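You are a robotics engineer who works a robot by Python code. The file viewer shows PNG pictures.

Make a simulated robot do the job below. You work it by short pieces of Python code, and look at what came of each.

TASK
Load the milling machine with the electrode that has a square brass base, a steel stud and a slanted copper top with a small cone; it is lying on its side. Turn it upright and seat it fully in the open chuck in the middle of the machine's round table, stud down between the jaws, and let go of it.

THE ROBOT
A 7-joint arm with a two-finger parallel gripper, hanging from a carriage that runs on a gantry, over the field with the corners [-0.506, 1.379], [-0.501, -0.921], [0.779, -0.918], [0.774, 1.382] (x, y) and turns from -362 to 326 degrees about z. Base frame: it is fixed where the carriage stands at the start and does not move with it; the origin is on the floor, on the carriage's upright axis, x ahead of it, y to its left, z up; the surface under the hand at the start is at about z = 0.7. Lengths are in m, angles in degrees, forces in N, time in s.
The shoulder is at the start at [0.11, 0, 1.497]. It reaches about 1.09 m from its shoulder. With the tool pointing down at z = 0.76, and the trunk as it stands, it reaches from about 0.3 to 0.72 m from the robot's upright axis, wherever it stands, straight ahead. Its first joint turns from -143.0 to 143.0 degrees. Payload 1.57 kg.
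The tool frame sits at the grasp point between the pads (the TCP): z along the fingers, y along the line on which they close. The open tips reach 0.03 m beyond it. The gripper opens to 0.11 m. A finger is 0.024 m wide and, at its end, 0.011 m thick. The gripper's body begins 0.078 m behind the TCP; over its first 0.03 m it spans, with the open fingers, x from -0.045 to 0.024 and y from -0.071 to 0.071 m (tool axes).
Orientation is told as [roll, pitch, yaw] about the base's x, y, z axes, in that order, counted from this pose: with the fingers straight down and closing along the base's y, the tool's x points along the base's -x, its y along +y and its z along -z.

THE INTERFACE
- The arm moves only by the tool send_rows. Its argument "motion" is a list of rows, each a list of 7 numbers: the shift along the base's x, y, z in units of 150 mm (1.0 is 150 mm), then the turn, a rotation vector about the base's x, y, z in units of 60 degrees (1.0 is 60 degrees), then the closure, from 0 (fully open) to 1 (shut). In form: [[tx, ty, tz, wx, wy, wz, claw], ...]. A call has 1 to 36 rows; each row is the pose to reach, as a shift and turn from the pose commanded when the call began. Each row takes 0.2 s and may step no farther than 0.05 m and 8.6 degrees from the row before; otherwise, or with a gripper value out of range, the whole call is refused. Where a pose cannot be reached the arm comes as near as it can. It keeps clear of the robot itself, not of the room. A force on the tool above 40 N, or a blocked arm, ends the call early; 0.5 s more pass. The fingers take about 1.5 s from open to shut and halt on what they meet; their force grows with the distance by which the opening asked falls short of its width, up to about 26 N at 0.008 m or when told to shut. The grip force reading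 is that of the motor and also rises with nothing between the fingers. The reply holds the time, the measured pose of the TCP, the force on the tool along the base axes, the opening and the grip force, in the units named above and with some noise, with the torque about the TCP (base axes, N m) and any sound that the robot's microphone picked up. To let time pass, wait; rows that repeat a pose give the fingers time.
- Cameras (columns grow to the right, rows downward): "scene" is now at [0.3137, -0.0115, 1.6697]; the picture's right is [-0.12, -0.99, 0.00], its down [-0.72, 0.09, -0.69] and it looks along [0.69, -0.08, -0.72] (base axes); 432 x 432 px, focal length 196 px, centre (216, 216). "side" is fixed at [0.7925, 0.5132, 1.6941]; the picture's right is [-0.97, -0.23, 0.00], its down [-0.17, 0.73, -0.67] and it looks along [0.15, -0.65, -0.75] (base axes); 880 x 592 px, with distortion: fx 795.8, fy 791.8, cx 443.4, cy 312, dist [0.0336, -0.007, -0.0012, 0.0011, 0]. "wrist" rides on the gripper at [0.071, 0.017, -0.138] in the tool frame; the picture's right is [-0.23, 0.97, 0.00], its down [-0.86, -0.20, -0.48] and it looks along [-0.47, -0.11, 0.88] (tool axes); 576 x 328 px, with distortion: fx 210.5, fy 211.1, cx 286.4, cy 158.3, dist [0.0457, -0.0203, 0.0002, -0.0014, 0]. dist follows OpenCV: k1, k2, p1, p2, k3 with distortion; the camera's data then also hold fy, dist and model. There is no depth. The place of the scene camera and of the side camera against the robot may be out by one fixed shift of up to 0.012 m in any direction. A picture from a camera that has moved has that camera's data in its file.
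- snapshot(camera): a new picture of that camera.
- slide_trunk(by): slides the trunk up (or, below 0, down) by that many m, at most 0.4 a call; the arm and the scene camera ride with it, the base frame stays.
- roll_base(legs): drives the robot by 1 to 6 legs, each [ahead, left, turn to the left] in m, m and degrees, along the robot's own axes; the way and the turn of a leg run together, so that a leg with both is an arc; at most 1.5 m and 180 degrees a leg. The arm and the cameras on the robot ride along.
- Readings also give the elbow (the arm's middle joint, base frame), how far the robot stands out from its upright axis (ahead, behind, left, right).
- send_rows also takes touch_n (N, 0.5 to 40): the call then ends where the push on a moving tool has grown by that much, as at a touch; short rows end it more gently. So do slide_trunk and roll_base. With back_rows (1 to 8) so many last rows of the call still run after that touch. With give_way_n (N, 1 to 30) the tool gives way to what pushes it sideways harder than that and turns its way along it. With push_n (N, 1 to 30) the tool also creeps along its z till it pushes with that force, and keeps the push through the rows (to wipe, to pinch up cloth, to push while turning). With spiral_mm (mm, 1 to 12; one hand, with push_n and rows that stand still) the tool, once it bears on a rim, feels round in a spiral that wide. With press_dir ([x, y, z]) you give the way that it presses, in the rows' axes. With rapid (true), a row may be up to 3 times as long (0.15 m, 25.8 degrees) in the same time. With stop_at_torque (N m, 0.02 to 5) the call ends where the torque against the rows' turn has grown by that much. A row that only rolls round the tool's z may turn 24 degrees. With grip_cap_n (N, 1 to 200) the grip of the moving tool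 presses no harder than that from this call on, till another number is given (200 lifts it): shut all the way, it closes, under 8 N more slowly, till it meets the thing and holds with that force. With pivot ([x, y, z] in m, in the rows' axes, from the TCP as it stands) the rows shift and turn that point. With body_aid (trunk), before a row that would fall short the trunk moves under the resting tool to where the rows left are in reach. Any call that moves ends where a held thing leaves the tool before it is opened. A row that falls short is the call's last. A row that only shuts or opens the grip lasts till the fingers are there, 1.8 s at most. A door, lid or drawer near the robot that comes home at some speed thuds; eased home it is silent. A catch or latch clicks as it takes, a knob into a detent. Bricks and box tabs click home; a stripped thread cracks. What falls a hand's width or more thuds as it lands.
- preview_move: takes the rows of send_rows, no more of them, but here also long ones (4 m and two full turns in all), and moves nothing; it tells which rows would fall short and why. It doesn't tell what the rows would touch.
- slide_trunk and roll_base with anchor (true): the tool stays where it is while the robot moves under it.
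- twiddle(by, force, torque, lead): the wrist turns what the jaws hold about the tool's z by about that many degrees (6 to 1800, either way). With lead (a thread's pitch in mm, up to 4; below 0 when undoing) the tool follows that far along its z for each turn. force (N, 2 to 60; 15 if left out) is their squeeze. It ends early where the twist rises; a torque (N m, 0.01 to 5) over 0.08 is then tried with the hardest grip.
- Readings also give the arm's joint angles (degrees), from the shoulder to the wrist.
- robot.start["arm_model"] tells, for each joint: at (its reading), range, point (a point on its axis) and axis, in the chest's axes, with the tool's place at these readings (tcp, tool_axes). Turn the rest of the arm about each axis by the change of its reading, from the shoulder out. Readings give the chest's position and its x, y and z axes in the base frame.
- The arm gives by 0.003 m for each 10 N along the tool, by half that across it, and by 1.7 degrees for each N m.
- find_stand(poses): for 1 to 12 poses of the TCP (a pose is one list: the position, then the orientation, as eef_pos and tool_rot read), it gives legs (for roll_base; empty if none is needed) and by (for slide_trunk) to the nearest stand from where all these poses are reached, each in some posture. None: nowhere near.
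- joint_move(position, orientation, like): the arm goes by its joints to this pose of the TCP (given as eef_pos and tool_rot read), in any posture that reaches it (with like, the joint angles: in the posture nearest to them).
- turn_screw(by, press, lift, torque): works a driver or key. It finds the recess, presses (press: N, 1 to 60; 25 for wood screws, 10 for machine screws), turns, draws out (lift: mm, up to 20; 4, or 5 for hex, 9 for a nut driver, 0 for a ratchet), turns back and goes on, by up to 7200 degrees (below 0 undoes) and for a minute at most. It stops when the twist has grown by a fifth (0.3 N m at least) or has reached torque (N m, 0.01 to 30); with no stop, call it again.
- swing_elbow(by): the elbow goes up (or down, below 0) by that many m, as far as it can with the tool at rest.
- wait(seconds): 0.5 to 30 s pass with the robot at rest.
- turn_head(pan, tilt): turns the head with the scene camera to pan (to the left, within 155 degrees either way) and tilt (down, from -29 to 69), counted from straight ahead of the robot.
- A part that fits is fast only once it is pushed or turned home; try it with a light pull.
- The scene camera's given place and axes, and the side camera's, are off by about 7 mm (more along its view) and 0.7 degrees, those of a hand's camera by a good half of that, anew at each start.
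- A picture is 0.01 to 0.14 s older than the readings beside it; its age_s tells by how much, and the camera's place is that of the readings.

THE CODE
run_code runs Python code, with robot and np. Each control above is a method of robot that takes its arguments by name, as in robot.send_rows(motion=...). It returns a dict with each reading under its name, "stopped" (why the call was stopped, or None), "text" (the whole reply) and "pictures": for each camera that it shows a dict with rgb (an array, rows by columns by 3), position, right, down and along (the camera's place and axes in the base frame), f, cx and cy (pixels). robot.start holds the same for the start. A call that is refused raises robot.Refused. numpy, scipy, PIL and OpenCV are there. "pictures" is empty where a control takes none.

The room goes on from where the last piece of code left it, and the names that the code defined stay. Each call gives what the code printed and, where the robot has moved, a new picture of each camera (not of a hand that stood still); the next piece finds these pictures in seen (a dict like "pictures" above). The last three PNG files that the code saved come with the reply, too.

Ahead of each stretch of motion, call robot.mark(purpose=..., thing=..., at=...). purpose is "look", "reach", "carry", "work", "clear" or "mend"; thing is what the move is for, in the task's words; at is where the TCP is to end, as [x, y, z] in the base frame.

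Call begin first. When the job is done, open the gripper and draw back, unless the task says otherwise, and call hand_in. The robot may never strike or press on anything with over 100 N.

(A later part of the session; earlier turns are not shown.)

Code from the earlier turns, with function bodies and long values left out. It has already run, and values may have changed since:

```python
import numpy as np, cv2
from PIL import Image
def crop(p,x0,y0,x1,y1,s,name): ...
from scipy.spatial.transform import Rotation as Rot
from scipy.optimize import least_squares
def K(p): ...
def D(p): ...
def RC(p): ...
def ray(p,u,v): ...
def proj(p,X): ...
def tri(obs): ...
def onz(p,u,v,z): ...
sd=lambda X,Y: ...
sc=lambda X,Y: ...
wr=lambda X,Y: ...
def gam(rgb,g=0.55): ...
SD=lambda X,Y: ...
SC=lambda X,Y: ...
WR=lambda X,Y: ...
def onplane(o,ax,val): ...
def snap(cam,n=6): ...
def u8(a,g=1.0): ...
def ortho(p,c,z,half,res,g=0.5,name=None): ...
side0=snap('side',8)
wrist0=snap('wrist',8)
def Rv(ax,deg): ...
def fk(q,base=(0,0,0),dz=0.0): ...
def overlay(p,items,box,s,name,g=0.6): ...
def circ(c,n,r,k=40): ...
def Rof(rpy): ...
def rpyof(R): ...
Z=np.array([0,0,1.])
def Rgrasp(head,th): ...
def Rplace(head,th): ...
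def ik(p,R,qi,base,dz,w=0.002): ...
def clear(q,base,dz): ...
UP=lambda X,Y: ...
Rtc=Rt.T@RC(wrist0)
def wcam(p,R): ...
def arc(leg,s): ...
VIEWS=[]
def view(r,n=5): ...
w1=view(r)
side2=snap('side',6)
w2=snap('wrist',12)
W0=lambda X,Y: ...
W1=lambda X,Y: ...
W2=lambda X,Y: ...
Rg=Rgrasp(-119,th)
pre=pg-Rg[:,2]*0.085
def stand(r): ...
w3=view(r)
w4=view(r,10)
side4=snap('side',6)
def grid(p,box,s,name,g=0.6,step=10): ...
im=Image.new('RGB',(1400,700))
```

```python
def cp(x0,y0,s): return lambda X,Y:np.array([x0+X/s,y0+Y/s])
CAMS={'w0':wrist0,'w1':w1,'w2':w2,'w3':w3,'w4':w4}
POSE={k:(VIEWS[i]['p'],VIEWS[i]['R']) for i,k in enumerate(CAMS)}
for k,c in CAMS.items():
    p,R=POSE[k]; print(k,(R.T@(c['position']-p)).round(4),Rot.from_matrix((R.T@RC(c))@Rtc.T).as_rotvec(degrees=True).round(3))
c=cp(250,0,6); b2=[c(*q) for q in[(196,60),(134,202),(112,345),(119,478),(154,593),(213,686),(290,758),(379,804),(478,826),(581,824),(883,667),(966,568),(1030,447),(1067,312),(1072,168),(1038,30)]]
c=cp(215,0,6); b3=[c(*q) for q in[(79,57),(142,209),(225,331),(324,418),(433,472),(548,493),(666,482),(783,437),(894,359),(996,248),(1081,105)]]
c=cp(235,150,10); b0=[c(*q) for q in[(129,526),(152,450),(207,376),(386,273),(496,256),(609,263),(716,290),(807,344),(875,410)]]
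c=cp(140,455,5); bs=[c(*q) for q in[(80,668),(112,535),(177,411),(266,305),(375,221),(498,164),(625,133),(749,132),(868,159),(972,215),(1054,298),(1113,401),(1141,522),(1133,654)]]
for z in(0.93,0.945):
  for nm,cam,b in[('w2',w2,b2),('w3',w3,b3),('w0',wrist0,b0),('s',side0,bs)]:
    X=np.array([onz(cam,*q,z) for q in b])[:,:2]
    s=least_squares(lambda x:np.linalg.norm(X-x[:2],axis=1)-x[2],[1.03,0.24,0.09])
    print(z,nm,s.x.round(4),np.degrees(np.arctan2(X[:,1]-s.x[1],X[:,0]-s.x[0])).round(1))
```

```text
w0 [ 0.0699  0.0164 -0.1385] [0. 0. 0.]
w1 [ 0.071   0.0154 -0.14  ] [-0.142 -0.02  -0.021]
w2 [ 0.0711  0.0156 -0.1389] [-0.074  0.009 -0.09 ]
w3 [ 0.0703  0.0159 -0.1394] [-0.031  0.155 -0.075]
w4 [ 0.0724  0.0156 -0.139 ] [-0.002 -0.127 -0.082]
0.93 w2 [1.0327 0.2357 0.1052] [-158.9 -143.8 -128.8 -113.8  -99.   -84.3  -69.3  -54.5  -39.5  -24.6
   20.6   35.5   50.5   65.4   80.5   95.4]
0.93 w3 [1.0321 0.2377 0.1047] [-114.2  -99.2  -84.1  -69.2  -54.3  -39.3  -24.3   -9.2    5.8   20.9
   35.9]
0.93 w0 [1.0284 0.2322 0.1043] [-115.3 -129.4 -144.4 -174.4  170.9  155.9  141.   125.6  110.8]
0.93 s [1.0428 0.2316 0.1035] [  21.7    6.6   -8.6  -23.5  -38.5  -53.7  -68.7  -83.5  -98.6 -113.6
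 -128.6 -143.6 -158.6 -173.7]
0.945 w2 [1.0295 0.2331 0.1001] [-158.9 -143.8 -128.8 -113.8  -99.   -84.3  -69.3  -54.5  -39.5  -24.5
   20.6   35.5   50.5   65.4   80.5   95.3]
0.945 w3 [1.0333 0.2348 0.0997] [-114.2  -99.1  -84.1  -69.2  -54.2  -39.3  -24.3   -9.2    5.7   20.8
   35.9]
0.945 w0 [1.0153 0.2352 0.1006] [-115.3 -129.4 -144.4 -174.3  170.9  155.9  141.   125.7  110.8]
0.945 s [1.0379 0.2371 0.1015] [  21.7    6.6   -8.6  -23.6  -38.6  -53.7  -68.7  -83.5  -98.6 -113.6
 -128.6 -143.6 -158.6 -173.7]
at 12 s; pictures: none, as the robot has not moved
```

```python
ptc=np.array([0.071,0.0162,-0.1388])
Rtc=Rot.from_matrix([POSE[k][1].T@RC(CAMS[k]) for k in CAMS]).mean().as_matrix()
PAR={}  # name:(init,prior sigma or None)
def par(n,v,s=None): PAR[n]=(np.atleast_1d(np.array(v,float)),s)
par('wr',[0,0,0],np.radians(0.4));par('wt',[0,0,0],0.004);par('sr',[0,0,0],np.radians(0.7));par('st',[0,0,0],0.01)
for k in CAMS: par('r'+k,[0,0,0],np.radians(0.05));par('t'+k,[0,0,0],0.0005)
par('tab',[1.033,0.235,0.935,0.103,5.8]); par('el',[0.935,-0.306,0.858,-119.]); par('ed',[0.05,0.029,0.04])
par('scr',[0.0245,-0.088,0.055,0.035],0.01); par('fw',[0.0115],0.0007); par('ft',[0.03],0.0005); par('fo',[0.055],0.0005)
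def toolpose(x,k):
    p,R=POSE[k]; c=CAMS[k]; Rc=RC(c)@Rtc.T; pc=c['position']-Rc@ptc
    Rm=Rot.from_matrix([R,Rc]).mean(weights=[1,3]).as_matrix()
    return (p+pc)/2+x['t'+k],Rot.from_rotvec(x['r'+k]).as_matrix()@Rm
def mk(c,pos,M):
    c=dict(c); c.update(position=pos,right=M[:,0],down=M[:,1],along=M[:,2]); return c
def wristcam(x,p,R,c=None): return mk(c or wrist0,p+R@(ptc+x['wt']),R@Rot.from_rotvec(x['wr']).as_matrix()@Rtc)
def camof(x,k,c=None):
    if k=='s': return mk(c or side0,side0['position']+x['st'],Rot.from_rotvec(x['sr']).as_matrix()@RC(side0))
    return wristcam(x,*toolpose(x,k),CAMS[k])
OB=[]
def ob(cam,f,uv,sig=0.4,tag=''): OB.append((cam,f,np.array(uv,float),sig,tag))
def bolt(i): return lambda x:np.array([x['tab'][0]+x['tab'][3]*np.cos(np.radians(x['tab'][4]+15*i)),x['tab'][1]+x['tab'][3]*np.sin(np.radians(x['tab'][4]+15*i)),x['tab'][2]])
for nm,cam,b in[('w2',w2,b2),('w3',w3,b3),('w0',wrist0,b0),('s',side0,bs)]:
    X=np.array([onz(cam,*q,0.935) for q in b])[:,:2]
    s=least_squares(lambda x:np.linalg.norm(X-x[:2],axis=1)-x[2],[1.03,0.24,0.09])
    for q,a in zip(b,np.degrees(np.arctan2(X[:,1]-s.x[1],X[:,0]-s.x[0]))): ob(nm,bolt(round((a-5.8)/15)),q,0.35,'bolt')
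def EF(x):
    h=np.radians(x['el'][3]); a=np.array([np.cos(h),np.sin(h),0]); n=np.cross(-Z,a); return x['el'][:3],a,n  # n: toward near side
def ec(sn,sz,sa):
    def f(x):
        o,a,n=EF(x); w,t,l=x['ed']; return o+n*sn*w/2+Z*sz*w/2+a*(t if sa==1 else (0 if sa==0 else -l))
    return f
SN,SF,CN,CF,ST,BN=ec(1,1,0),ec(-1,1,0),ec(1,1,1),ec(-1,1,1),ec(0,0,-1),ec(1,-1,0)
c=cp(206,40,6)
for f,q in[(CF,(331,567)),(CN,(621,505)),(SF,(372,694)),(SN,(646,640))]: ob('w4',f,c(*q),0.4,'el')
c=cp(430,110,6)
for f,q in[(CF,(224,753)),(CN,(380,848)),(SF,(147,816)),(SN,(302,912)),(ST,(113,1017)),(BN,(296,1052))]: ob('s',f,c(*q),0.5,'el')
c=cp(55,170,14)
for f,q in[(CF,(392,587)),(CN,(362,403)),(SF,(555,617)),(SN,(522,425)),(ST,(840,484))]: ob('w0',f,c(*q),0.6,'el')
c=cp(35,145,8.75)
for f,q in[(CF,(250,402)),(CN,(128,210)),(SF,(380,392)),(SN,(260,203)),(ST,(583,232))]: ob('w2',f,c(*q),0.6,'el')
c=cp(-80,120,8.75)
for f,q in[(CF,(998,430)),(CN,(845,217)),(SF,(1123,415)),(SN,(972,203)),(ST,(1325,241))]: ob('w3',f,c(*q),0.6,'el')
def tp(k,g):
    def f(x):
        p,R=toolpose(x,k); return p+R@np.array(g(x))
    return f
tip=lambda sx,sy,out=0:(lambda x:[sx*x['fw'][0],sy*(x['fo'][0]+out),x['ft'][0]])
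scr=lambda sx,sy,i:(lambda x:[sx*x['scr'][0],sy*x['scr'][2+i],x['scr'][1]])
c=cp(100,90,3.5)
for g,q in[(tip(1,-1),(414,166)),(tip(-1,-1),(449,245)),(tip(1,1),(889,62)),(tip(-1,1),(893,152))]: ob('w0',tp('w0',g),c(*q),0.6,'tip')
for g,q in[(scr(1,-1,0),(93,546)),(scr(1,-1,1),(308,509)),(scr(1,1,1),(891,411)),(scr(1,1,0),(1166,367))]: ob('w0',tp('w0',g),c(*q),0.5,'scr')
c=cp(430,110,6)
for g,q in[(tip(-1,-1),(150,588)),(tip(1,-1),(213,555)),(tip(-1,1),(510,793)),(scr(-1,-1,0),(213,190)),(scr(-1,1,1),(456,319)),(scr(-1,1,0),(531,357))]: ob('s',tp('w4',g),c(*q),0.6,'h4')
c=cp(170,290,5.5)
for g,q in[(tip(1,-1),(888,532)),(tip(1,1),(441,1012)),(scr(1,-1,0),(820,157)),(scr(1,1,1),(507,466)),(scr(1,1,0),(408,567))]: ob('s',tp('w2',g),c(*q),0.6,'h2')
def free(n,obs,sig=0.5):
    X,_=tri([((side0 if k=='s' else CAMS[k]),)+tuple(q) for k,q in obs]); par(n,X)
    for k,q in obs: ob(k,lambda x,n=n:x[n],q,sig,n)
free('led',[('s',cp(140,455,5)(310,93)),('w2',cp(250,0,6)(477,938)),('w3',cp(215,0,6)(542,608))])
free('cov',[('s',cp(140,455,5)(142,334)),('w3',cp(215,0,6)(631,701))])
free('fl1',[('s',(567,431)),('w2',(231/2.2,91/2.2)),('w3',(157/2.2,25/2.2))],0.8)
free('bore',[('s',cp(140,455,5)(558,451)),('w2',cp(250,0,6)(668,437))])
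def solve(verbose=True):
    names=list(PAR); sz=[len(PAR[n][0]) for n in names]; off=np.r_[0,np.cumsum(sz)]
    un=lambda v:{n:v[off[i]:off[i+1]] for i,n in enumerate(names)}
    def res(v,det=False):
        x=un(v); cams={}; G={}
        for i,(k,f,uv,s,t) in enumerate(OB): G.setdefault(k,[]).append(i)
        E=np.zeros((len(OB),2))
        for k,ii in G.items(): E[ii]=proj(camof(x,k),[OB[i][1](x) for i in ii])-[OB[i][2] for i in ii]
        if det: return E
        return np.concatenate([(E/np.array([o[3] for o in OB])[:,None]).ravel()]+[(x[n]-PAR[n][0])/PAR[n][1] for n in names if PAR[n][1]])
    v0=np.concatenate([SOL.get(n,PAR[n][0]) for n in names])
    s=least_squares(res,v0,loss='soft_l1',f_scale=2,x_scale='jac',max_nfev=25)
    cov=np.linalg.pinv(s.jac.T@s.jac); sg=un(np.sqrt(np.diag(cov))); x=un(s.x); E=res(s.x,True)
    if verbose:
        for n in names:
            k=np.degrees(1) if n in('wr','sr') or n.startswith('rw') else 1
            print(n,(x[n]*k).round(4),'+-',(sg[n]*k).round(4))
        for o,e in zip(OB,E):
            if np.abs(e).max()>2*o[3]: print('  big',o[0],o[4],o[2].round(1),e.round(2))
        print('rms',np.sqrt((E**2).mean()))
    return x
SOL={}; SOL=solve()
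```

```text
wr [ 0.3436 -0.5966 -0.2957] +- [0.0633 0.112  0.0746]
wt [-0.0031 -0.0005  0.0054] +- [0.0005 0.0002 0.001 ]
sr [ 0.2073 -0.2012 -0.1953] +- [0.0878 0.1039 0.0812]
st [-0.009  -0.0007  0.0007] +- [0.0014 0.0011 0.0021]
rw0 [ 0.0226 -0.0033 -0.0121] +- [0.0448 0.048  0.0449]
tw0 [ 0.0001  0.0003 -0.    ] +- [0.0005 0.0004 0.0005]
rw1 [ 0. -0.  0.] +- [0.05 0.05 0.05]
tw1 [0. 0. 0.] +- [0.0005 0.0005 0.0005]
rw2 [-0.015   0.0135  0.0124] +- [0.043  0.0477 0.0408]
tw2 [-0.0007  0.0005 -0.0003] +- [0.0004 0.0004 0.0004]
rw3 [ 0.0009 -0.0029  0.0061] +- [0.0437 0.0476 0.0417]
tw3 [ 0.0002 -0.001   0.0002] +- [0.0004 0.0005 0.0004]
rw4 [ 0.0004  0.0051 -0.0053] +- [0.0497 0.0493 0.0497]
tw4 [0.0003 0.     0.0001] +- [0.0005 0.0005 0.0005]
tab [1.0369 0.2316 0.9267 0.1042 6.1314] +- [0.0006 0.0006 0.001  0.0002 0.0872]
el [   0.9427   -0.3012    0.8631 -119.7308] +- [0.0005 0.0006 0.0008 0.3527]
ed [0.0502 0.0287 0.039 ] +- [0.0003 0.0004 0.0007]
scr [ 0.0238 -0.0882  0.0457  0.0251] +- [0.0004 0.0009 0.0003 0.0002]
fw [0.0112] +- [0.0002]
ft [0.03] +- [0.0005]
fo [0.0562] +- [0.0003]
led [1.1326 0.1528 0.9524] +- [0.001  0.0008 0.002 ]
cov [1.2196 0.1465 0.792 ] +- [0.0019 0.0015 0.0039]
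fl1 [ 0.7585 -0.1551  0.7011] +- [0.0015 0.0024 0.0034]
bore [1.0367 0.2322 0.9921] +- [0.0007 0.0006 0.0015]
rms 0.24511106500140703
at 12 s; pictures: none, as the robot has not moved
```

```python
CMD=[pre.copy(),Rg.copy()]
def mkrows(poses):
    return [list((np.array(p)-CMD[0])/0.15)+list(Rot.from_matrix(R@CMD[1].T).as_rotvec(degrees=True)/60)+[float(c)] for p,R,c in poses]
def slerp(Ra,Rb,s): return Rot.from_rotvec(Rot.from_matrix(Rb@Ra.T).as_rotvec()*s).as_matrix()@Ra
def line(p,R,c0,c1,n,ease=True):
    out=[]
    for i in range(1,n+1):
        s=i/n; s=(1-np.cos(np.pi*s))/2 if ease else s
        out.append((CMD[0]+(np.array(p)-CMD[0])*s,slerp(CMD[1],R,s),c0+(c1-c0)*i/n))
    return out
def send(poses,**kw):
    r=robot.send_rows(motion=mkrows(poses),**kw)
    if r['stopped'] is None: CMD[0]=np.array(poses[-1][0],float); CMD[1]=poses[-1][1].copy()
    else: CMD[0]=np.array(r['eef_pos']); CMD[1]=Rof(r['tool_rot'])
    print(r['text']); return r
o,a,n=EF(SOL); Rg=Rgrasp(SOL['el'][3],10)
pg=o+a*0.022-Rg[:,2]*0.011; print(pg,rpyof(Rg))
ps=line(pg,Rg,0,0.3,7)
print(robot.preview_move(motion=mkrows(ps))['text'])
robot.mark(purpose="reach",thing="electrode's brass base",at=list(pg))
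r=send(ps)
def addview(k,r,n=10):
    c=snap('wrist',n); CAMS[k]=c; POSE[k]=(np.array(r['eef_pos']),Rof(r['tool_rot'])); par('r'+k,[0,0,0],np.radians(0.05));par('t'+k,[0,0,0],0.0005)
    SOL['r'+k]=np.zeros(3);SOL['t'+k]=np.zeros(3); return c
w5=addview('w5',r); side5=snap('side',6); r5=r
def box(x):
    P_=lambda *a:ec(*a)(x)
    return [(np.array([P_(1,1,s),P_(-1,1,s),P_(-1,-1,s),P_(1,-1,s),P_(1,1,s)]),'red') for s in(0,1)]+[(np.array([P_(i,j,0),P_(i,j,1)]),'red') for i in(1,-1) for j in(1,-1)]+[(np.array([P_(0,0,0),P_(0,0,-1)]),'cyan')]
overlay(camof(SOL,'w5'),box(SOL),(196,70,396,230),5,'a.png')
overlay(camof(SOL,'s',side5),box(SOL),(420,180,560,310),7,'b.png')
```

```text
[ 0.93087733 -0.32194934  0.87396344] [  0.         -10.          60.26922314]
every row is in reach
time_s: 14.1
eef_pos: [0.9292, -0.322, 0.874]
tool_rot: [-0.1, -10.1, 60.4]
force: [0.0, -0.2, -0.6]
ft_torque: [0.02, 0.01, 0.0]
opening: 0.0765
gripper_force: 0.0
joint angles: [-1.4, 29.7, 15.7, -1.5, 9.7, -29.1, -114.8]
elbow: [0.778, -0.2, 1.216]
joints allow a turn about the tool's z of: [280.0, -60.0]
trunk travel left (down, up): [-0.257, 0.338]
robot x, y, heading: [0.3308, 0.1533, -23.7]
stands out: [0.802, 0.14, 0.103, 0.311]
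chest position: [0.3277, 0.153, 1.3187]
chest axes: [[0.9156, -0.4021, 0.0], [0.4021, 0.9156, 0.0], [0.0, 0.0, 1.0]]
head pan, tilt: [7.9, 55.1]
at 14 s; pictures: scene, wrist, side, a.png, b.png
```

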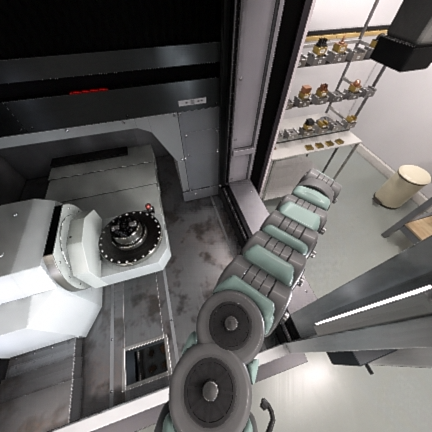

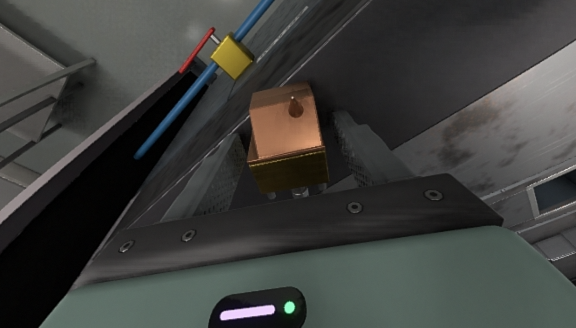

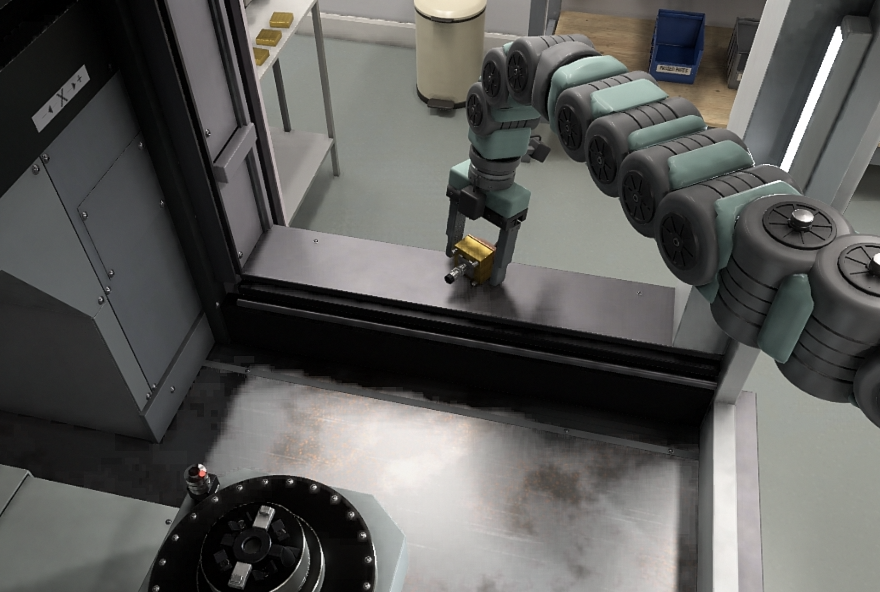

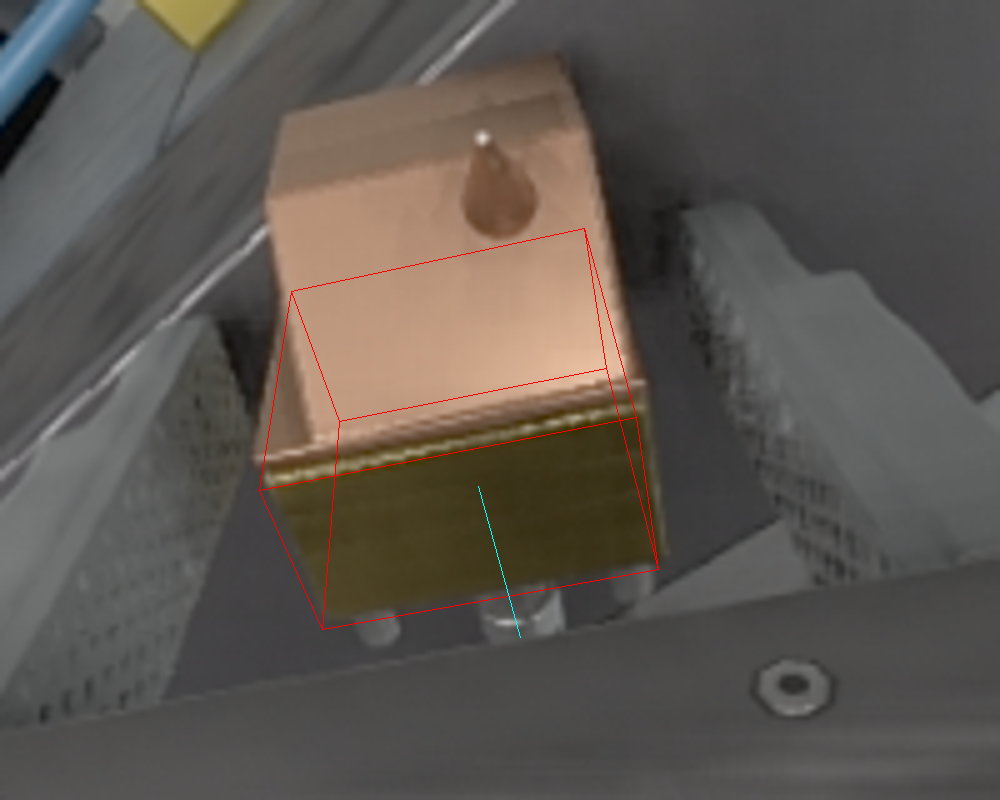

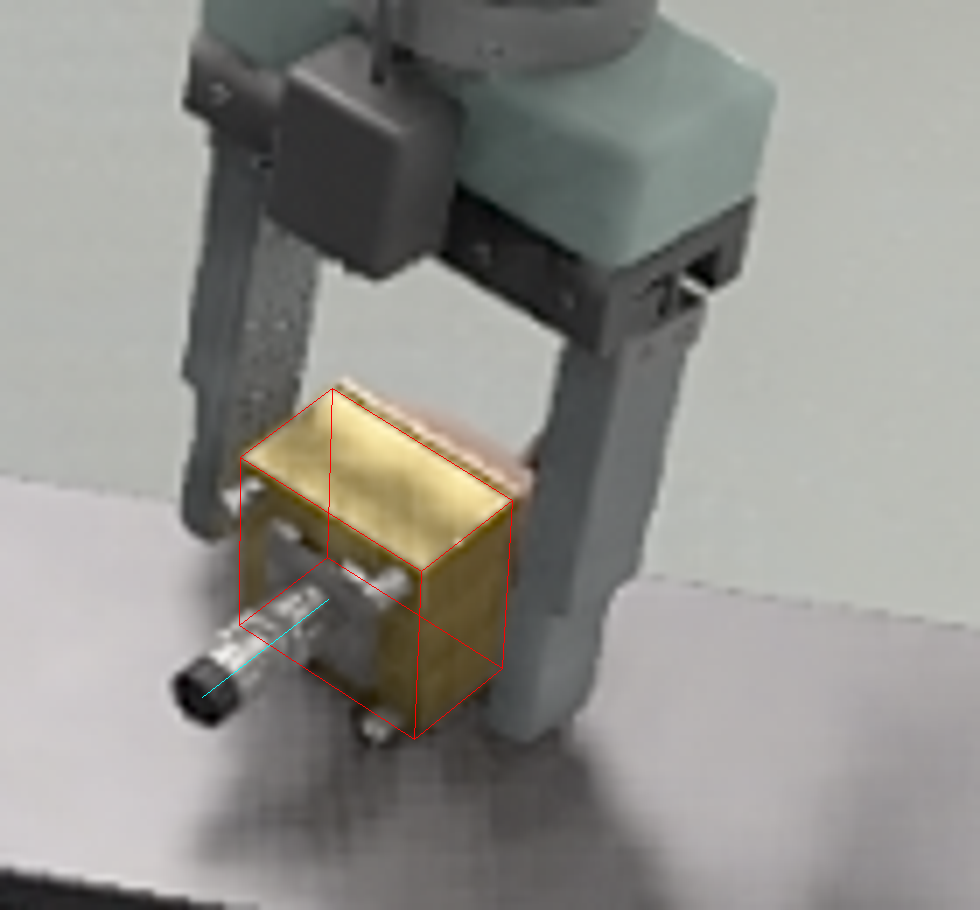

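```python
c=cp(196,70,5)
for f,q in[(CF,(265,479)),(CN,(644,406)),(SF,(329,620)),(SN,(666,560))]: ob('w5',f,c(*q),0.5,'el')
c=cp(420,180,7)
for g,q in[(scr(-1,-1,0),(221,93)),(scr(-1,1,1),(483,252)),(scr(-1,1,0),(567,297))]: ob('s',tp('w5',g),c(*q),0.6,'h5')
SOL=solve()
robot.mark(purpose="reach",thing="electrode's brass base",at=list(pg))
r=send([(CMD[0],CMD[1],1.0)]*3)
w6=addview('w6',r); side6=snap('side',6); r6=r
overlay(camof(SOL,'w6'),box(SOL),(196,70,396,230),5,'a.png')
overlay(camof(SOL,'s',side6),box(SOL),(420,180,560,310),7,'b.png')
```

```text
wr [ 0.331  -0.5369 -0.2762] +- [0.0582 0.1038 0.0719]
wt [-0.0032 -0.0005  0.0053] +- [0.0004 0.0002 0.0009]
sr [ 0.2394 -0.1635 -0.2225] +- [0.0803 0.0998 0.078 ]
st [-0.0088 -0.0008  0.0015] +- [0.0014 0.001  0.002 ]
rw0 [ 0.0239 -0.0057 -0.0136] +- [0.0449 0.0481 0.0449]
tw0 [0.0001 0.0004 0.0001] +- [0.0005 0.0005 0.0005]
rw1 [-0. -0.  0.] +- [0.05 0.05 0.05]
tw1 [0. 0. 0.] +- [0.0005 0.0005 0.0005]
rw2 [-0.0162  0.0129  0.0105] +- [0.043  0.0477 0.0406]
tw2 [-0.0008  0.0005 -0.0003] +- [0.0004 0.0004 0.0004]
rw3 [ 0.0018 -0.0016  0.0041] +- [0.0437 0.0475 0.0416]
tw3 [ 0.0001 -0.0011  0.0001] +- [0.0004 0.0005 0.0004]
rw4 [-0.0025  0.0096 -0.0038] +- [0.0495 0.0492 0.0496]
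tw4 [-0.0002 -0.0001 -0.0001] +- [0.0004 0.0004 0.0004]
tab [1.0366 0.2317 0.9265 0.1042 6.1124] +- [0.0006 0.0005 0.001  0.0002 0.0848]
el [   0.9421   -0.3014    0.8627 -119.756 ] +- [0.0005 0.0005 0.0008 0.2781]
ed [0.0503 0.0287 0.0391] +- [0.0003 0.0003 0.0007]
scr [ 0.0238 -0.0884  0.0456  0.0251] +- [0.0004 0.0009 0.0003 0.0002]
fw [0.0112] +- [0.0002]
ft [0.03] +- [0.0005]
fo [0.0562] +- [0.0003]
led [1.1324 0.1528 0.9523] +- [0.001  0.0008 0.002 ]
cov [1.2193 0.1466 0.7917] +- [0.0019 0.0014 0.0039]
fl1 [ 0.7577 -0.1549  0.7009] +- [0.0014 0.0024 0.0034]
bore [1.0365 0.2322 0.992 ] +- [0.0007 0.0006 0.0015]
rw5 [-0.0004  0.0027 -0.0012] +- [0.0498 0.0496 0.0497]
tw5 [0.0009 0.0001 0.0003] +- [0.0004 0.0004 0.0004]
rms 0.24542105492131244
time_s: 15.4
eef_pos: [0.9289, -0.3216, 0.8738]
tool_rot: [0.0, -10.2, 60.4]
force: [-2.6, 1.7, 1.9]
mean force: [-0.96, 0.68, 0.94]
ft_torque: [0.21, 0.32, -0.06]
opening: 0.0512
gripper_force: 26.4
joint angles: [-1.3, 29.7, 15.6, -1.5, 9.7, -29.1, -114.7]
elbow: [0.778, -0.2, 1.216]
joints allow a turn about the tool's z of: [280.0, -60.0]
trunk travel left (down, up): [-0.257, 0.338]
robot x, y, heading: [0.3308, 0.1534, -23.7]
stands out: [0.802, 0.14, 0.103, 0.311]
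chest position: [0.3274, 0.1531, 1.3187]
chest axes: [[0.9156, -0.4021, -0.0003], [0.4021, 0.9156, 0.0], [0.0003, -0.0001, 1.0]]
head pan, tilt: [7.9, 55.1]
at 15 s; pictures: scene, wrist, side, a.png, b.png
```

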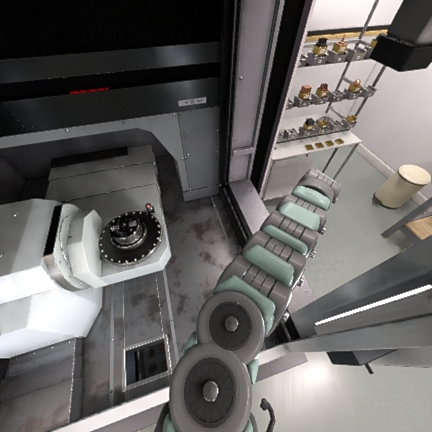

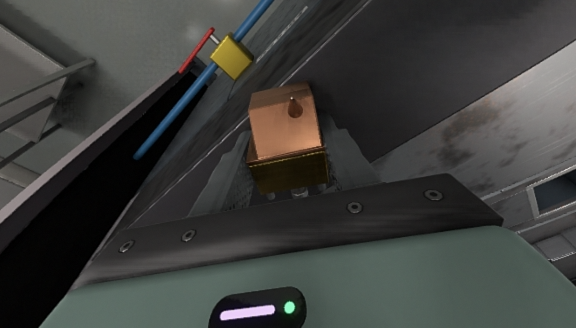

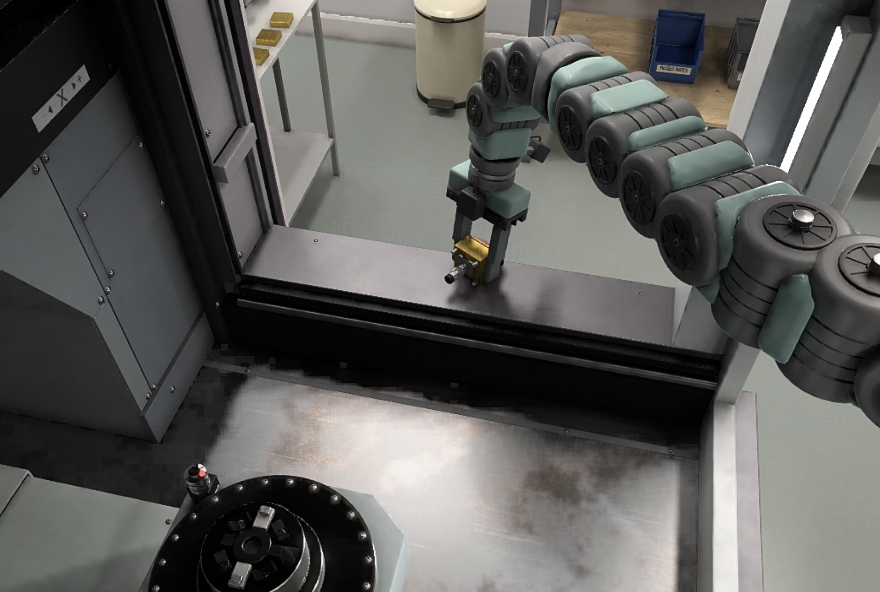

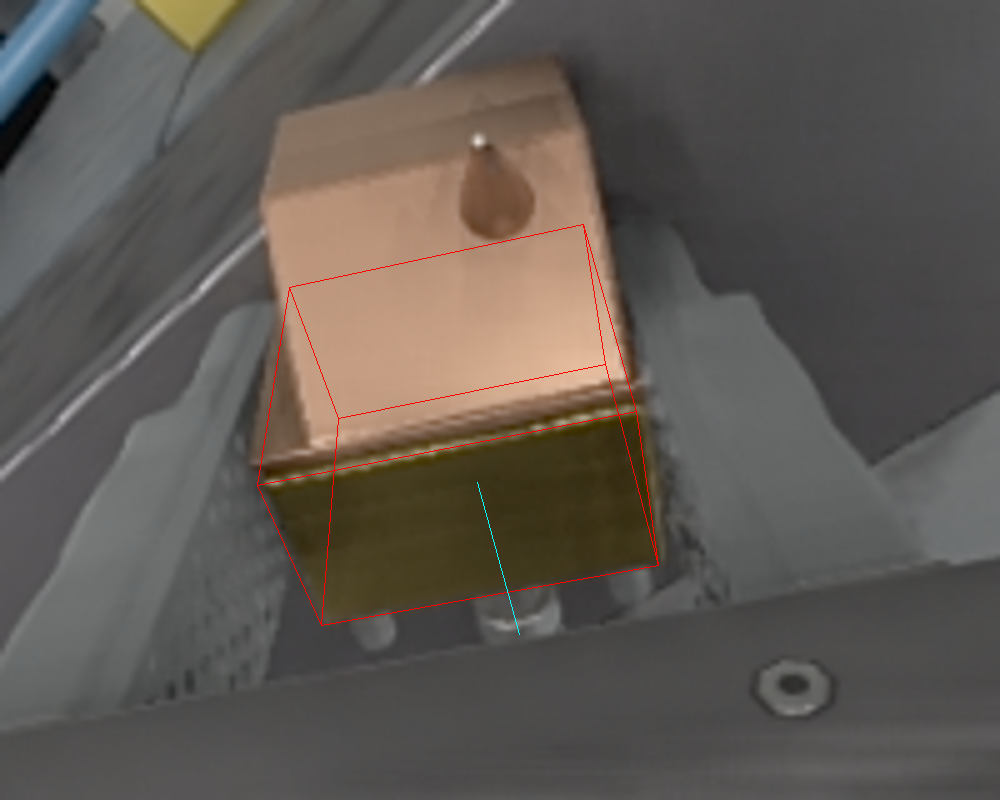

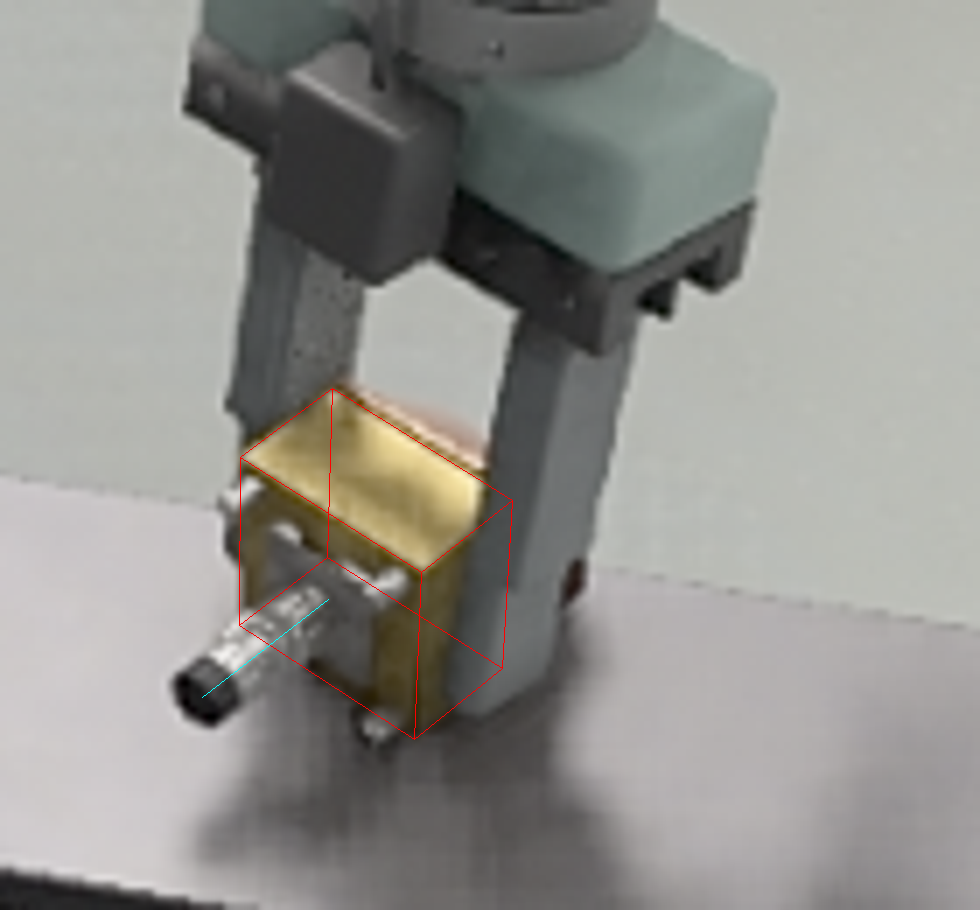

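```python
robot.mark(purpose="carry",thing="electrode",at=list(CMD[0]+[0.003,0.006,0.05]))
r=send(line(CMD[0]+[0.003,0.006,0.05],CMD[1],1,1,6))
w7=addview('w7',r); side7=snap('side',6); r7=r
crop(u8(w7['rgb'],0.6),196,70,396,230,5,'a.png')
crop(u8(side7['rgb'],0.6),420,150,560,280,7,'b.png')
base,dz=stand(r); Rp=Rplace(0,10)
def stand2(r):
    c=r['chest position']; return (c[0]+0.001,c[1],r['robot x, y, heading'][2]),c[2]-1.412
for b in[base,(0.25,0.13,-23.7),(0.19,0.11,-23.7),(0.15,0.10,-23.7)]:
  for z in(1.09,1.02):
    for q3 in(-15,0,15):
        q,e,er=ik(np.array([1.026,0.232,z]),Rp,[-40,8,q3,28,-30,-20,-160],b,dz,0.01)
        print(np.round(b,2),z,q.round(),round(e,4),round(er,2),clear(q,b,dz), round(fk(q,b,dz)[0][:,2].min(),3))
```

```text
time_s: 17.6
eef_pos: [0.9336, -0.3154, 0.9214]
tool_rot: [0.0, -10.0, 60.4]
force: [0.3, -0.3, -11.8]
ft_torque: [0.02, -0.01, 0.02]
opening: 0.0512
gripper_force: 26.0
joint angles: [-6.0, 32.0, 18.5, -2.2, 5.4, -30.1, -115.0]
elbow: [0.7862, -0.1911, 1.2563]
joints allow a turn about the tool's z of: [280.0, -60.0]
trunk travel left (down, up): [-0.257, 0.338]
robot x, y, heading: [0.3308, 0.1533, -23.7]
stands out: [0.804, 0.141, 0.103, 0.304]
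chest position: [0.3288, 0.1511, 1.3181]
chest axes: [[0.9156, -0.402, -0.0009], [0.402, 0.9156, 0.0002], [0.0007, -0.0005, 1.0]]
head pan, tilt: [7.9, 55.1]
[  0.33   0.15 -23.7 ] 1.09 [ -47.    3.   -2.   35.  -26.  -24. -172.] 0.0 0.0 ('trun', np.float64(0.038)) 0.939
[  0.33   0.15 -23.7 ] 1.09 [ -47.    3.   -1.   35.  -24.  -24. -169.] 0.0 0.0 ('trun', np.float64(0.038)) 0.938
[  0.33   0.15 -23.7 ] 1.09 [ -47.    3.    8.   35.  -17.  -26. -157.] 0.0 0.0 ('trun', np.float64(0.038)) 0.943
[  0.33   0.15 -23.7 ] 1.02 [ -45.    1.   -6.   33.  -29.  -18. -172.] 0.0 0.0 ('trun', np.float64(0.038)) 0.922
[  0.33   0.15 -23.7 ] 1.02 [ -46.    1.   -0.   33.  -26.  -20. -162.] 0.0 0.0 ('trun', np.float64(0.038)) 0.917
[  0.33   0.15 -23.7 ] 1.02 [ -48.    1.    8.   33.  -22.  -21. -149.] 0.0 0.0 ('trun', np.float64(0.038)) 0.923
[  0.25   0.13 -23.7 ] 1.09 [ -43.    8.   -5.   30.  -28.  -21. -172.] 0.0 0.0 ('trun', np.float64(0.038)) 0.964
[  0.25   0.13 -23.7 ] 1.09 [ -45.    7.   -1.   30.  -24.  -21. -166.] 0.0 0.0 ('trun', np.float64(0.038)) 0.961
[  0.25   0.13 -23.7 ] 1.09 [ -49.    7.    8.   30.  -16.  -23. -155.] 0.0 0.0 ('trun', np.float64(0.038)) 0.966
[  0.25   0.13 -23.7 ] 1.02 [ -39.    6.   -9.   28.  -32.  -16. -171.] 0.0 0.0 ('trun', np.float64(0.038)) 0.944
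[  0.25   0.13 -23.7 ] 1.02 [ -45.    6.   -0.   28.  -27.  -17. -160.] 0.0 0.0 ('trun', np.float64(0.038)) 0.938
[  0.25   0.13 -23.7 ] 1.02 [ -50.    6.    8.   28.  -21.  -19. -148.] 0.0 0.0 ('trun', np.float64(0.038)) 0.942
[  0.19   0.11 -23.7 ] 1.09 [ -37.   11.   -9.   25.  -33.  -17. -171.] 0.0 0.0 ('trun', np.float64(0.038)) 0.992
[  0.19   0.11 -23.7 ] 1.09 [ -44.   11.   -1.   25.  -25.  -19. -163.] 0.0 0.0 ('trun', np.float64(0.038)) 0.986
[  0.19   0.11 -23.7 ] 1.09 [ -51.   11.    8.   25.  -17.  -20. -154.] 0.0 0.0 ('trun', np.float64(0.038)) 0.989
[  0.19   0.11 -23.7 ] 1.02 [ -37.    9.   -8.   23.  -35.  -14. -164.] 0.0 0.0 ('trun', np.float64(0.038)) 0.967
[  0.19   0.11 -23.7 ] 1.02 [ -44.    9.   -0.   23.  -29.  -15. -156.] 0.0 0.0 ('trun', np.float64(0.038)) 0.962
[  0.19   0.11 -23.7 ] 1.02 [ -51.    9.    8.   23.  -23.  -16. -147.] 0.0 0.0 ('trun', np.float64(0.038)) 0.965
[  0.15   0.1  -23.7 ] 1.09 [ -36.   13.   -9.   22.  -34.  -16. -166.] 0.0 0.0 ('trun', np.float64(0.038)) 1.011
[  0.15   0.1  -23.7 ] 1.09 [ -43.   13.   -1.   22.  -27.  -17. -160.] 0.0 0.0 ('trun', np.float64(0.038)) 1.006
[  0.15   0.1  -23.7 ] 1.09 [ -51.   13.    8.   22.  -19.  -18. -153.] 0.0 0.0 ('trun', np.float64(0.038)) 1.009
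[  0.15   0.1  -23.7 ] 1.02 [ -36.   12.   -7.   20.  -38.  -13. -157.] 0.0 0.0 ('trun', np.float64(0.038)) 0.986
[  0.15   0.1  -23.7 ] 1.02 [ -44.   12.   -0.   20.  -32.  -14. -152.] 0.0 0.0 ('trun', np.float64(0.038)) 0.983
[  0.15   0.1  -23.7 ] 1.02 [ -52.   12.    7.   20.  -25.  -14. -145.] 0.0 0.0 ('trun', np.float64(0.038)) 0.985
at 18 s; pictures: scene, wrist, side, a.png, b.png
```

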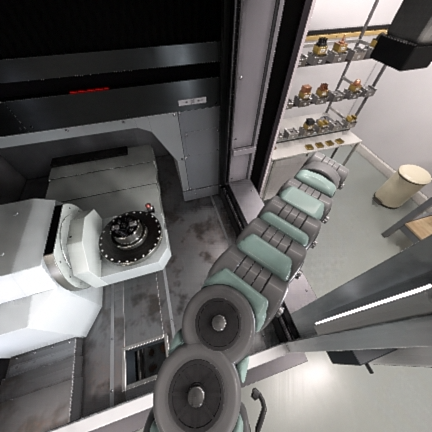

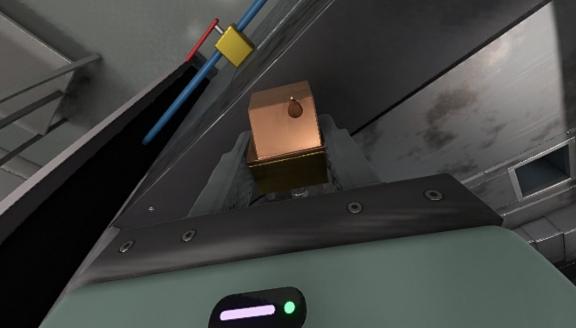

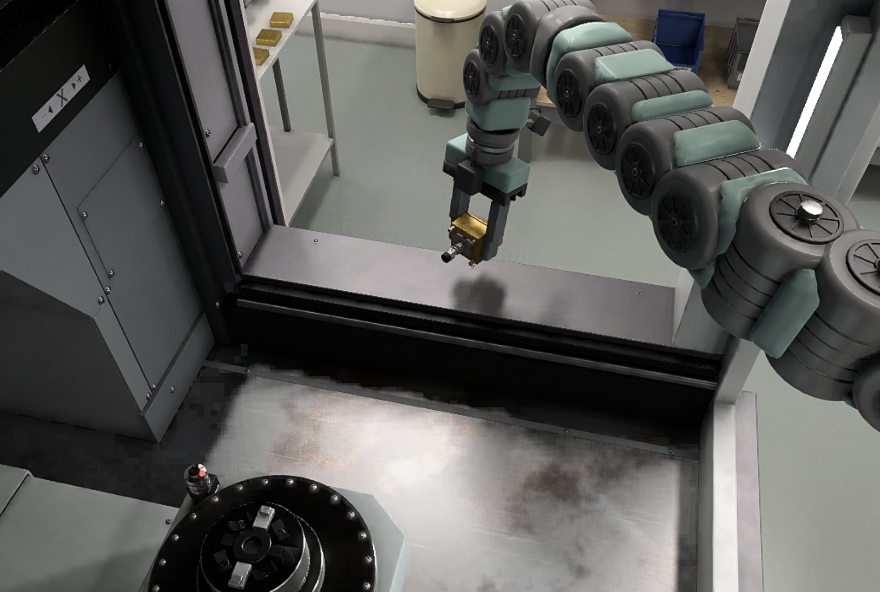

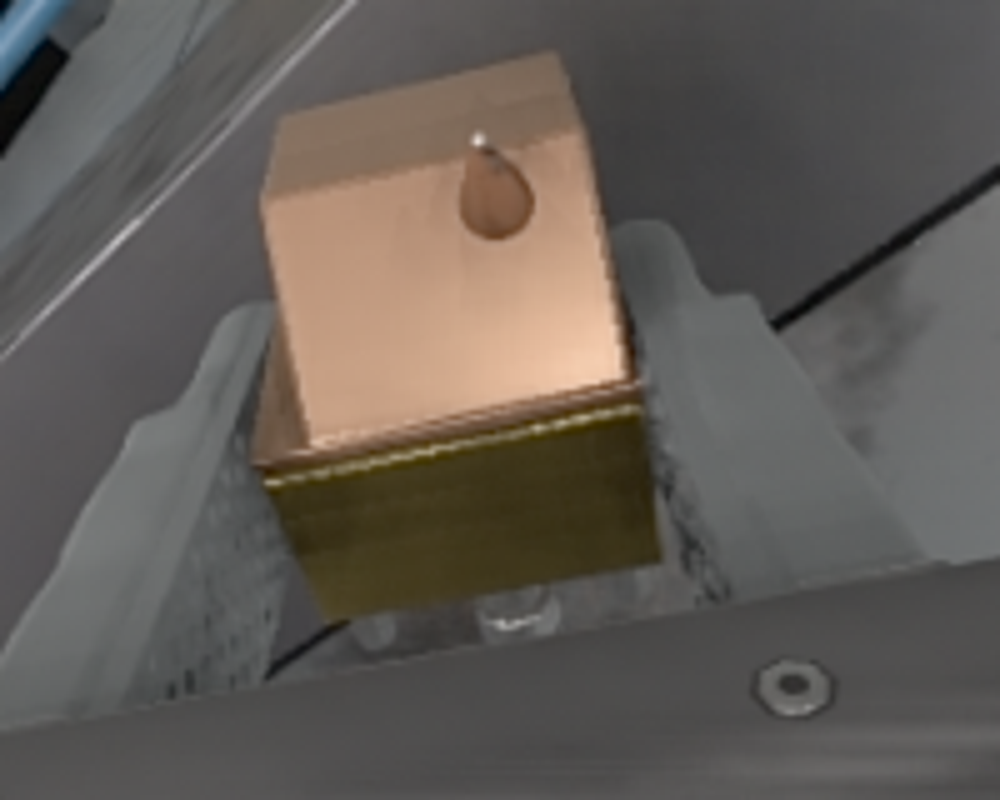

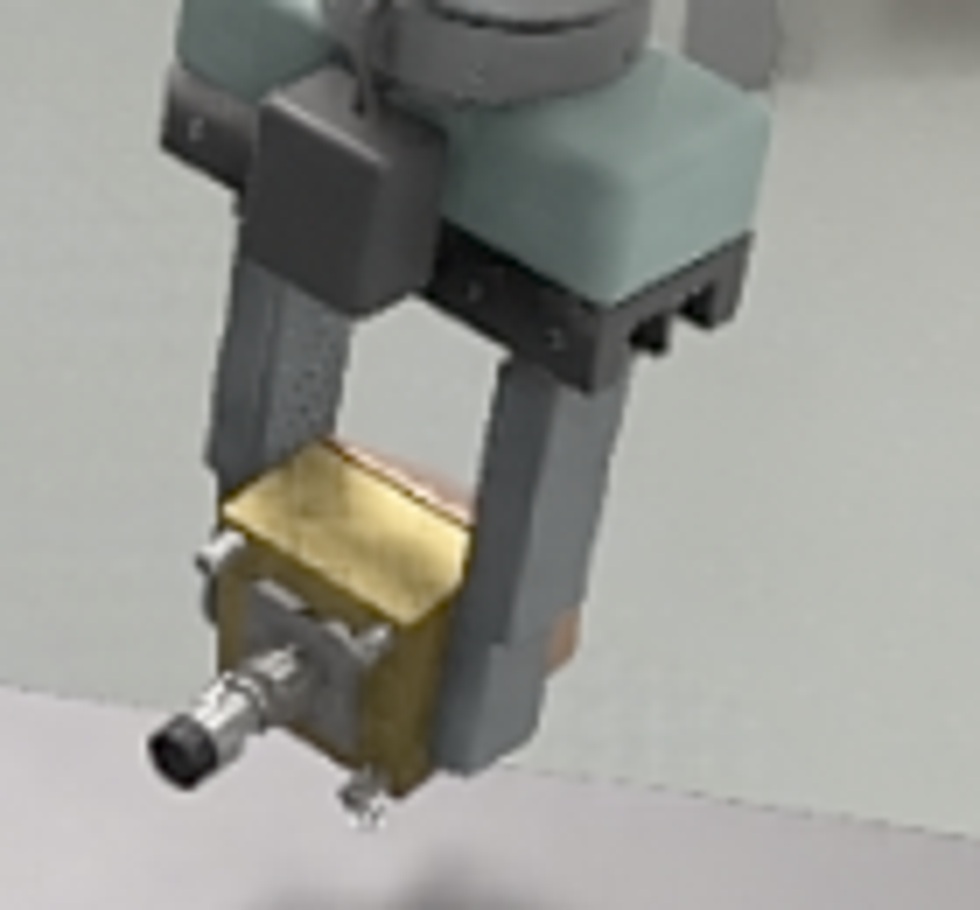

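```python
def sim(poses,q,base,dz,every=2):
    q=np.array(q,float)
    for i,(p,R,c) in enumerate(poses):
        q,e,er=ik(np.array(p),R,q,base,dz,0.02)
        if i%every==every-1 or i==len(poses)-1: print(np.round(p,3),rpyof(R).round(),q.round(),round(e,4),clear(q,base,dz))
    return q
def bez(pts,s):
    pts=[np.array(p,float) for p in pts]
    while len(pts)>1: pts=[a+(b-a)*s for a,b in zip(pts,pts[1:])]
    return pts[0]
def curve(ctrl,R,n,c=1,p0=None,Ra=None):
    p0=CMD[0] if p0 is None else p0; Ra=CMD[1] if Ra is None else Ra
    ss=[(1-np.cos(np.pi*i/n))/2*0.7+0.3*i/n for i in range(1,n+1)]
    return [(bez([p0]+ctrl,s),slerp(Ra,R,s),c) for s in ss]
print(np.degrees(Rot.from_matrix(Rp@CMD[1].T).magnitude()))
Rv_=slerp(CMD[1],Rp,0.5); via=np.array([1.01,-0.03,1.05])
ps=curve([[0.96,-0.25,1.0],via],Rv_,16)
q=sim(ps,r['joint angles'],base,dz)
print(robot.preview_move(motion=mkrows(ps))['text'])
b2_=(0.2,0.11,-23.7)
for s in(0.33,0.66,1):
    b=tuple(np.array(base)+(np.array(b2_)-base)*s); q=sim([ps[-1]],q,b,dz)
ps2=curve([[1.025,0.12,1.10],[1.026,0.232,1.09]],Rp,16,p0=via,Ra=Rv_)
q=sim(ps2,q,b2_,dz)
```

```text
138.41419841127805
[ 0.937 -0.307  0.934] [-3. -8. 64.] [ -16.   33.   25.   -2.    2.  -29. -120.] 0.0 ('jamb', np.float64(0.088))
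[ 0.944 -0.288  0.95 ] [-8. -5. 69.] [ -31.   34.   33.   -2.   -2.  -28. -127.] 0.0 ('jamb', np.float64(0.109))
[ 0.954 -0.256  0.971] [-14.   1.  76.] [ -39.   37.   36.   -3.  -13.  -26. -131.] 0.0109 ('bar', np.float64(0.127))
[ 0.966 -0.211  0.993] [-19.   8.  84.] [ -45.   37.   36.   -2.  -16.  -27. -134.] 0.0285 ('bar', np.float64(0.13))
[ 0.98  -0.158  1.014] [-24.  15.  91.] [-18.  13.  36.  26.  65. -37. -90.] 0.0001 ('col', np.float64(0.018))
[ 0.993 -0.103  1.031] [-28.  22.  96.] [-18.  13.  36.  30.  65. -36. -86.] 0.0 ('col', np.float64(0.024))
[ 1.004 -0.058  1.043] [-30.  28. 100.] [-20.  12.  36.  32.  62. -36. -84.] 0.0 ('col', np.float64(0.038))
[ 1.01 -0.03  1.05] [-32.  31. 103.] [-22.  12.  36.  33.  60. -36. -83.] 0.0 ('col', np.float64(0.049))
every row is in reach
[ 1.01 -0.03  1.05] [-32.  31. 103.] [-33.  12.  35.  29.  50. -36. -89.] 0.0 ('col', np.float64(0.063))
[ 1.01 -0.03  1.05] [-32.  31. 103.] [-43.  13.  33.  26.  38. -35. -97.] 0.0 ('col', np.float64(0.087))
[ 1.01 -0.03  1.05] [-32.  31. 103.] [ -50.   15.   30.   21.   25.  -34. -105.] 0.0 ('col', np.float64(0.12))
[ 1.012 -0.011  1.056] [-33.  34. 105.] [ -52.   15.   30.   22.   24.  -33. -106.] 0.0 ('col', np.float64(0.123))
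[1.015 0.022 1.066] [-35.  40. 109.] [ -54.   14.   31.   23.   23.  -32. -107.] 0.0 ('col', np.float64(0.129))
[1.018 0.064 1.076] [-36.  48. 115.] [ -57.   12.   31.   24.   20.  -31. -109.] 0.0 ('col', np.float64(0.138))
[1.021 0.11  1.085] [-36.  57. 122.] [ -61.   11.   32.   25.   16.  -29. -113.] 0.0 ('cradle', np.float64(0.136))
[1.024 0.154 1.09 ] [-34.  65. 132.] [ -64.   10.   32.   25.   12.  -26. -117.] 0.0 ('trun', np.float64(0.099))
[1.025 0.191 1.092] [-27.  73. 145.] [ -67.    9.   32.   24.    8.  -24. -121.] 0.0 ('trun', np.float64(0.068))
[1.026 0.217 1.091] [-14.  78. 164.] [ -69.    8.   32.   24.    6.  -22. -125.] 0.0 ('trun', np.float64(0.048))
[1.026 0.232 1.09 ] [   0.   80. -180.] [ -70.    8.   32.   24.    5.  -20. -127.] 0.0 ('trun', np.float64(0.038))
at 18 s; pictures: scene, wrist, side
```

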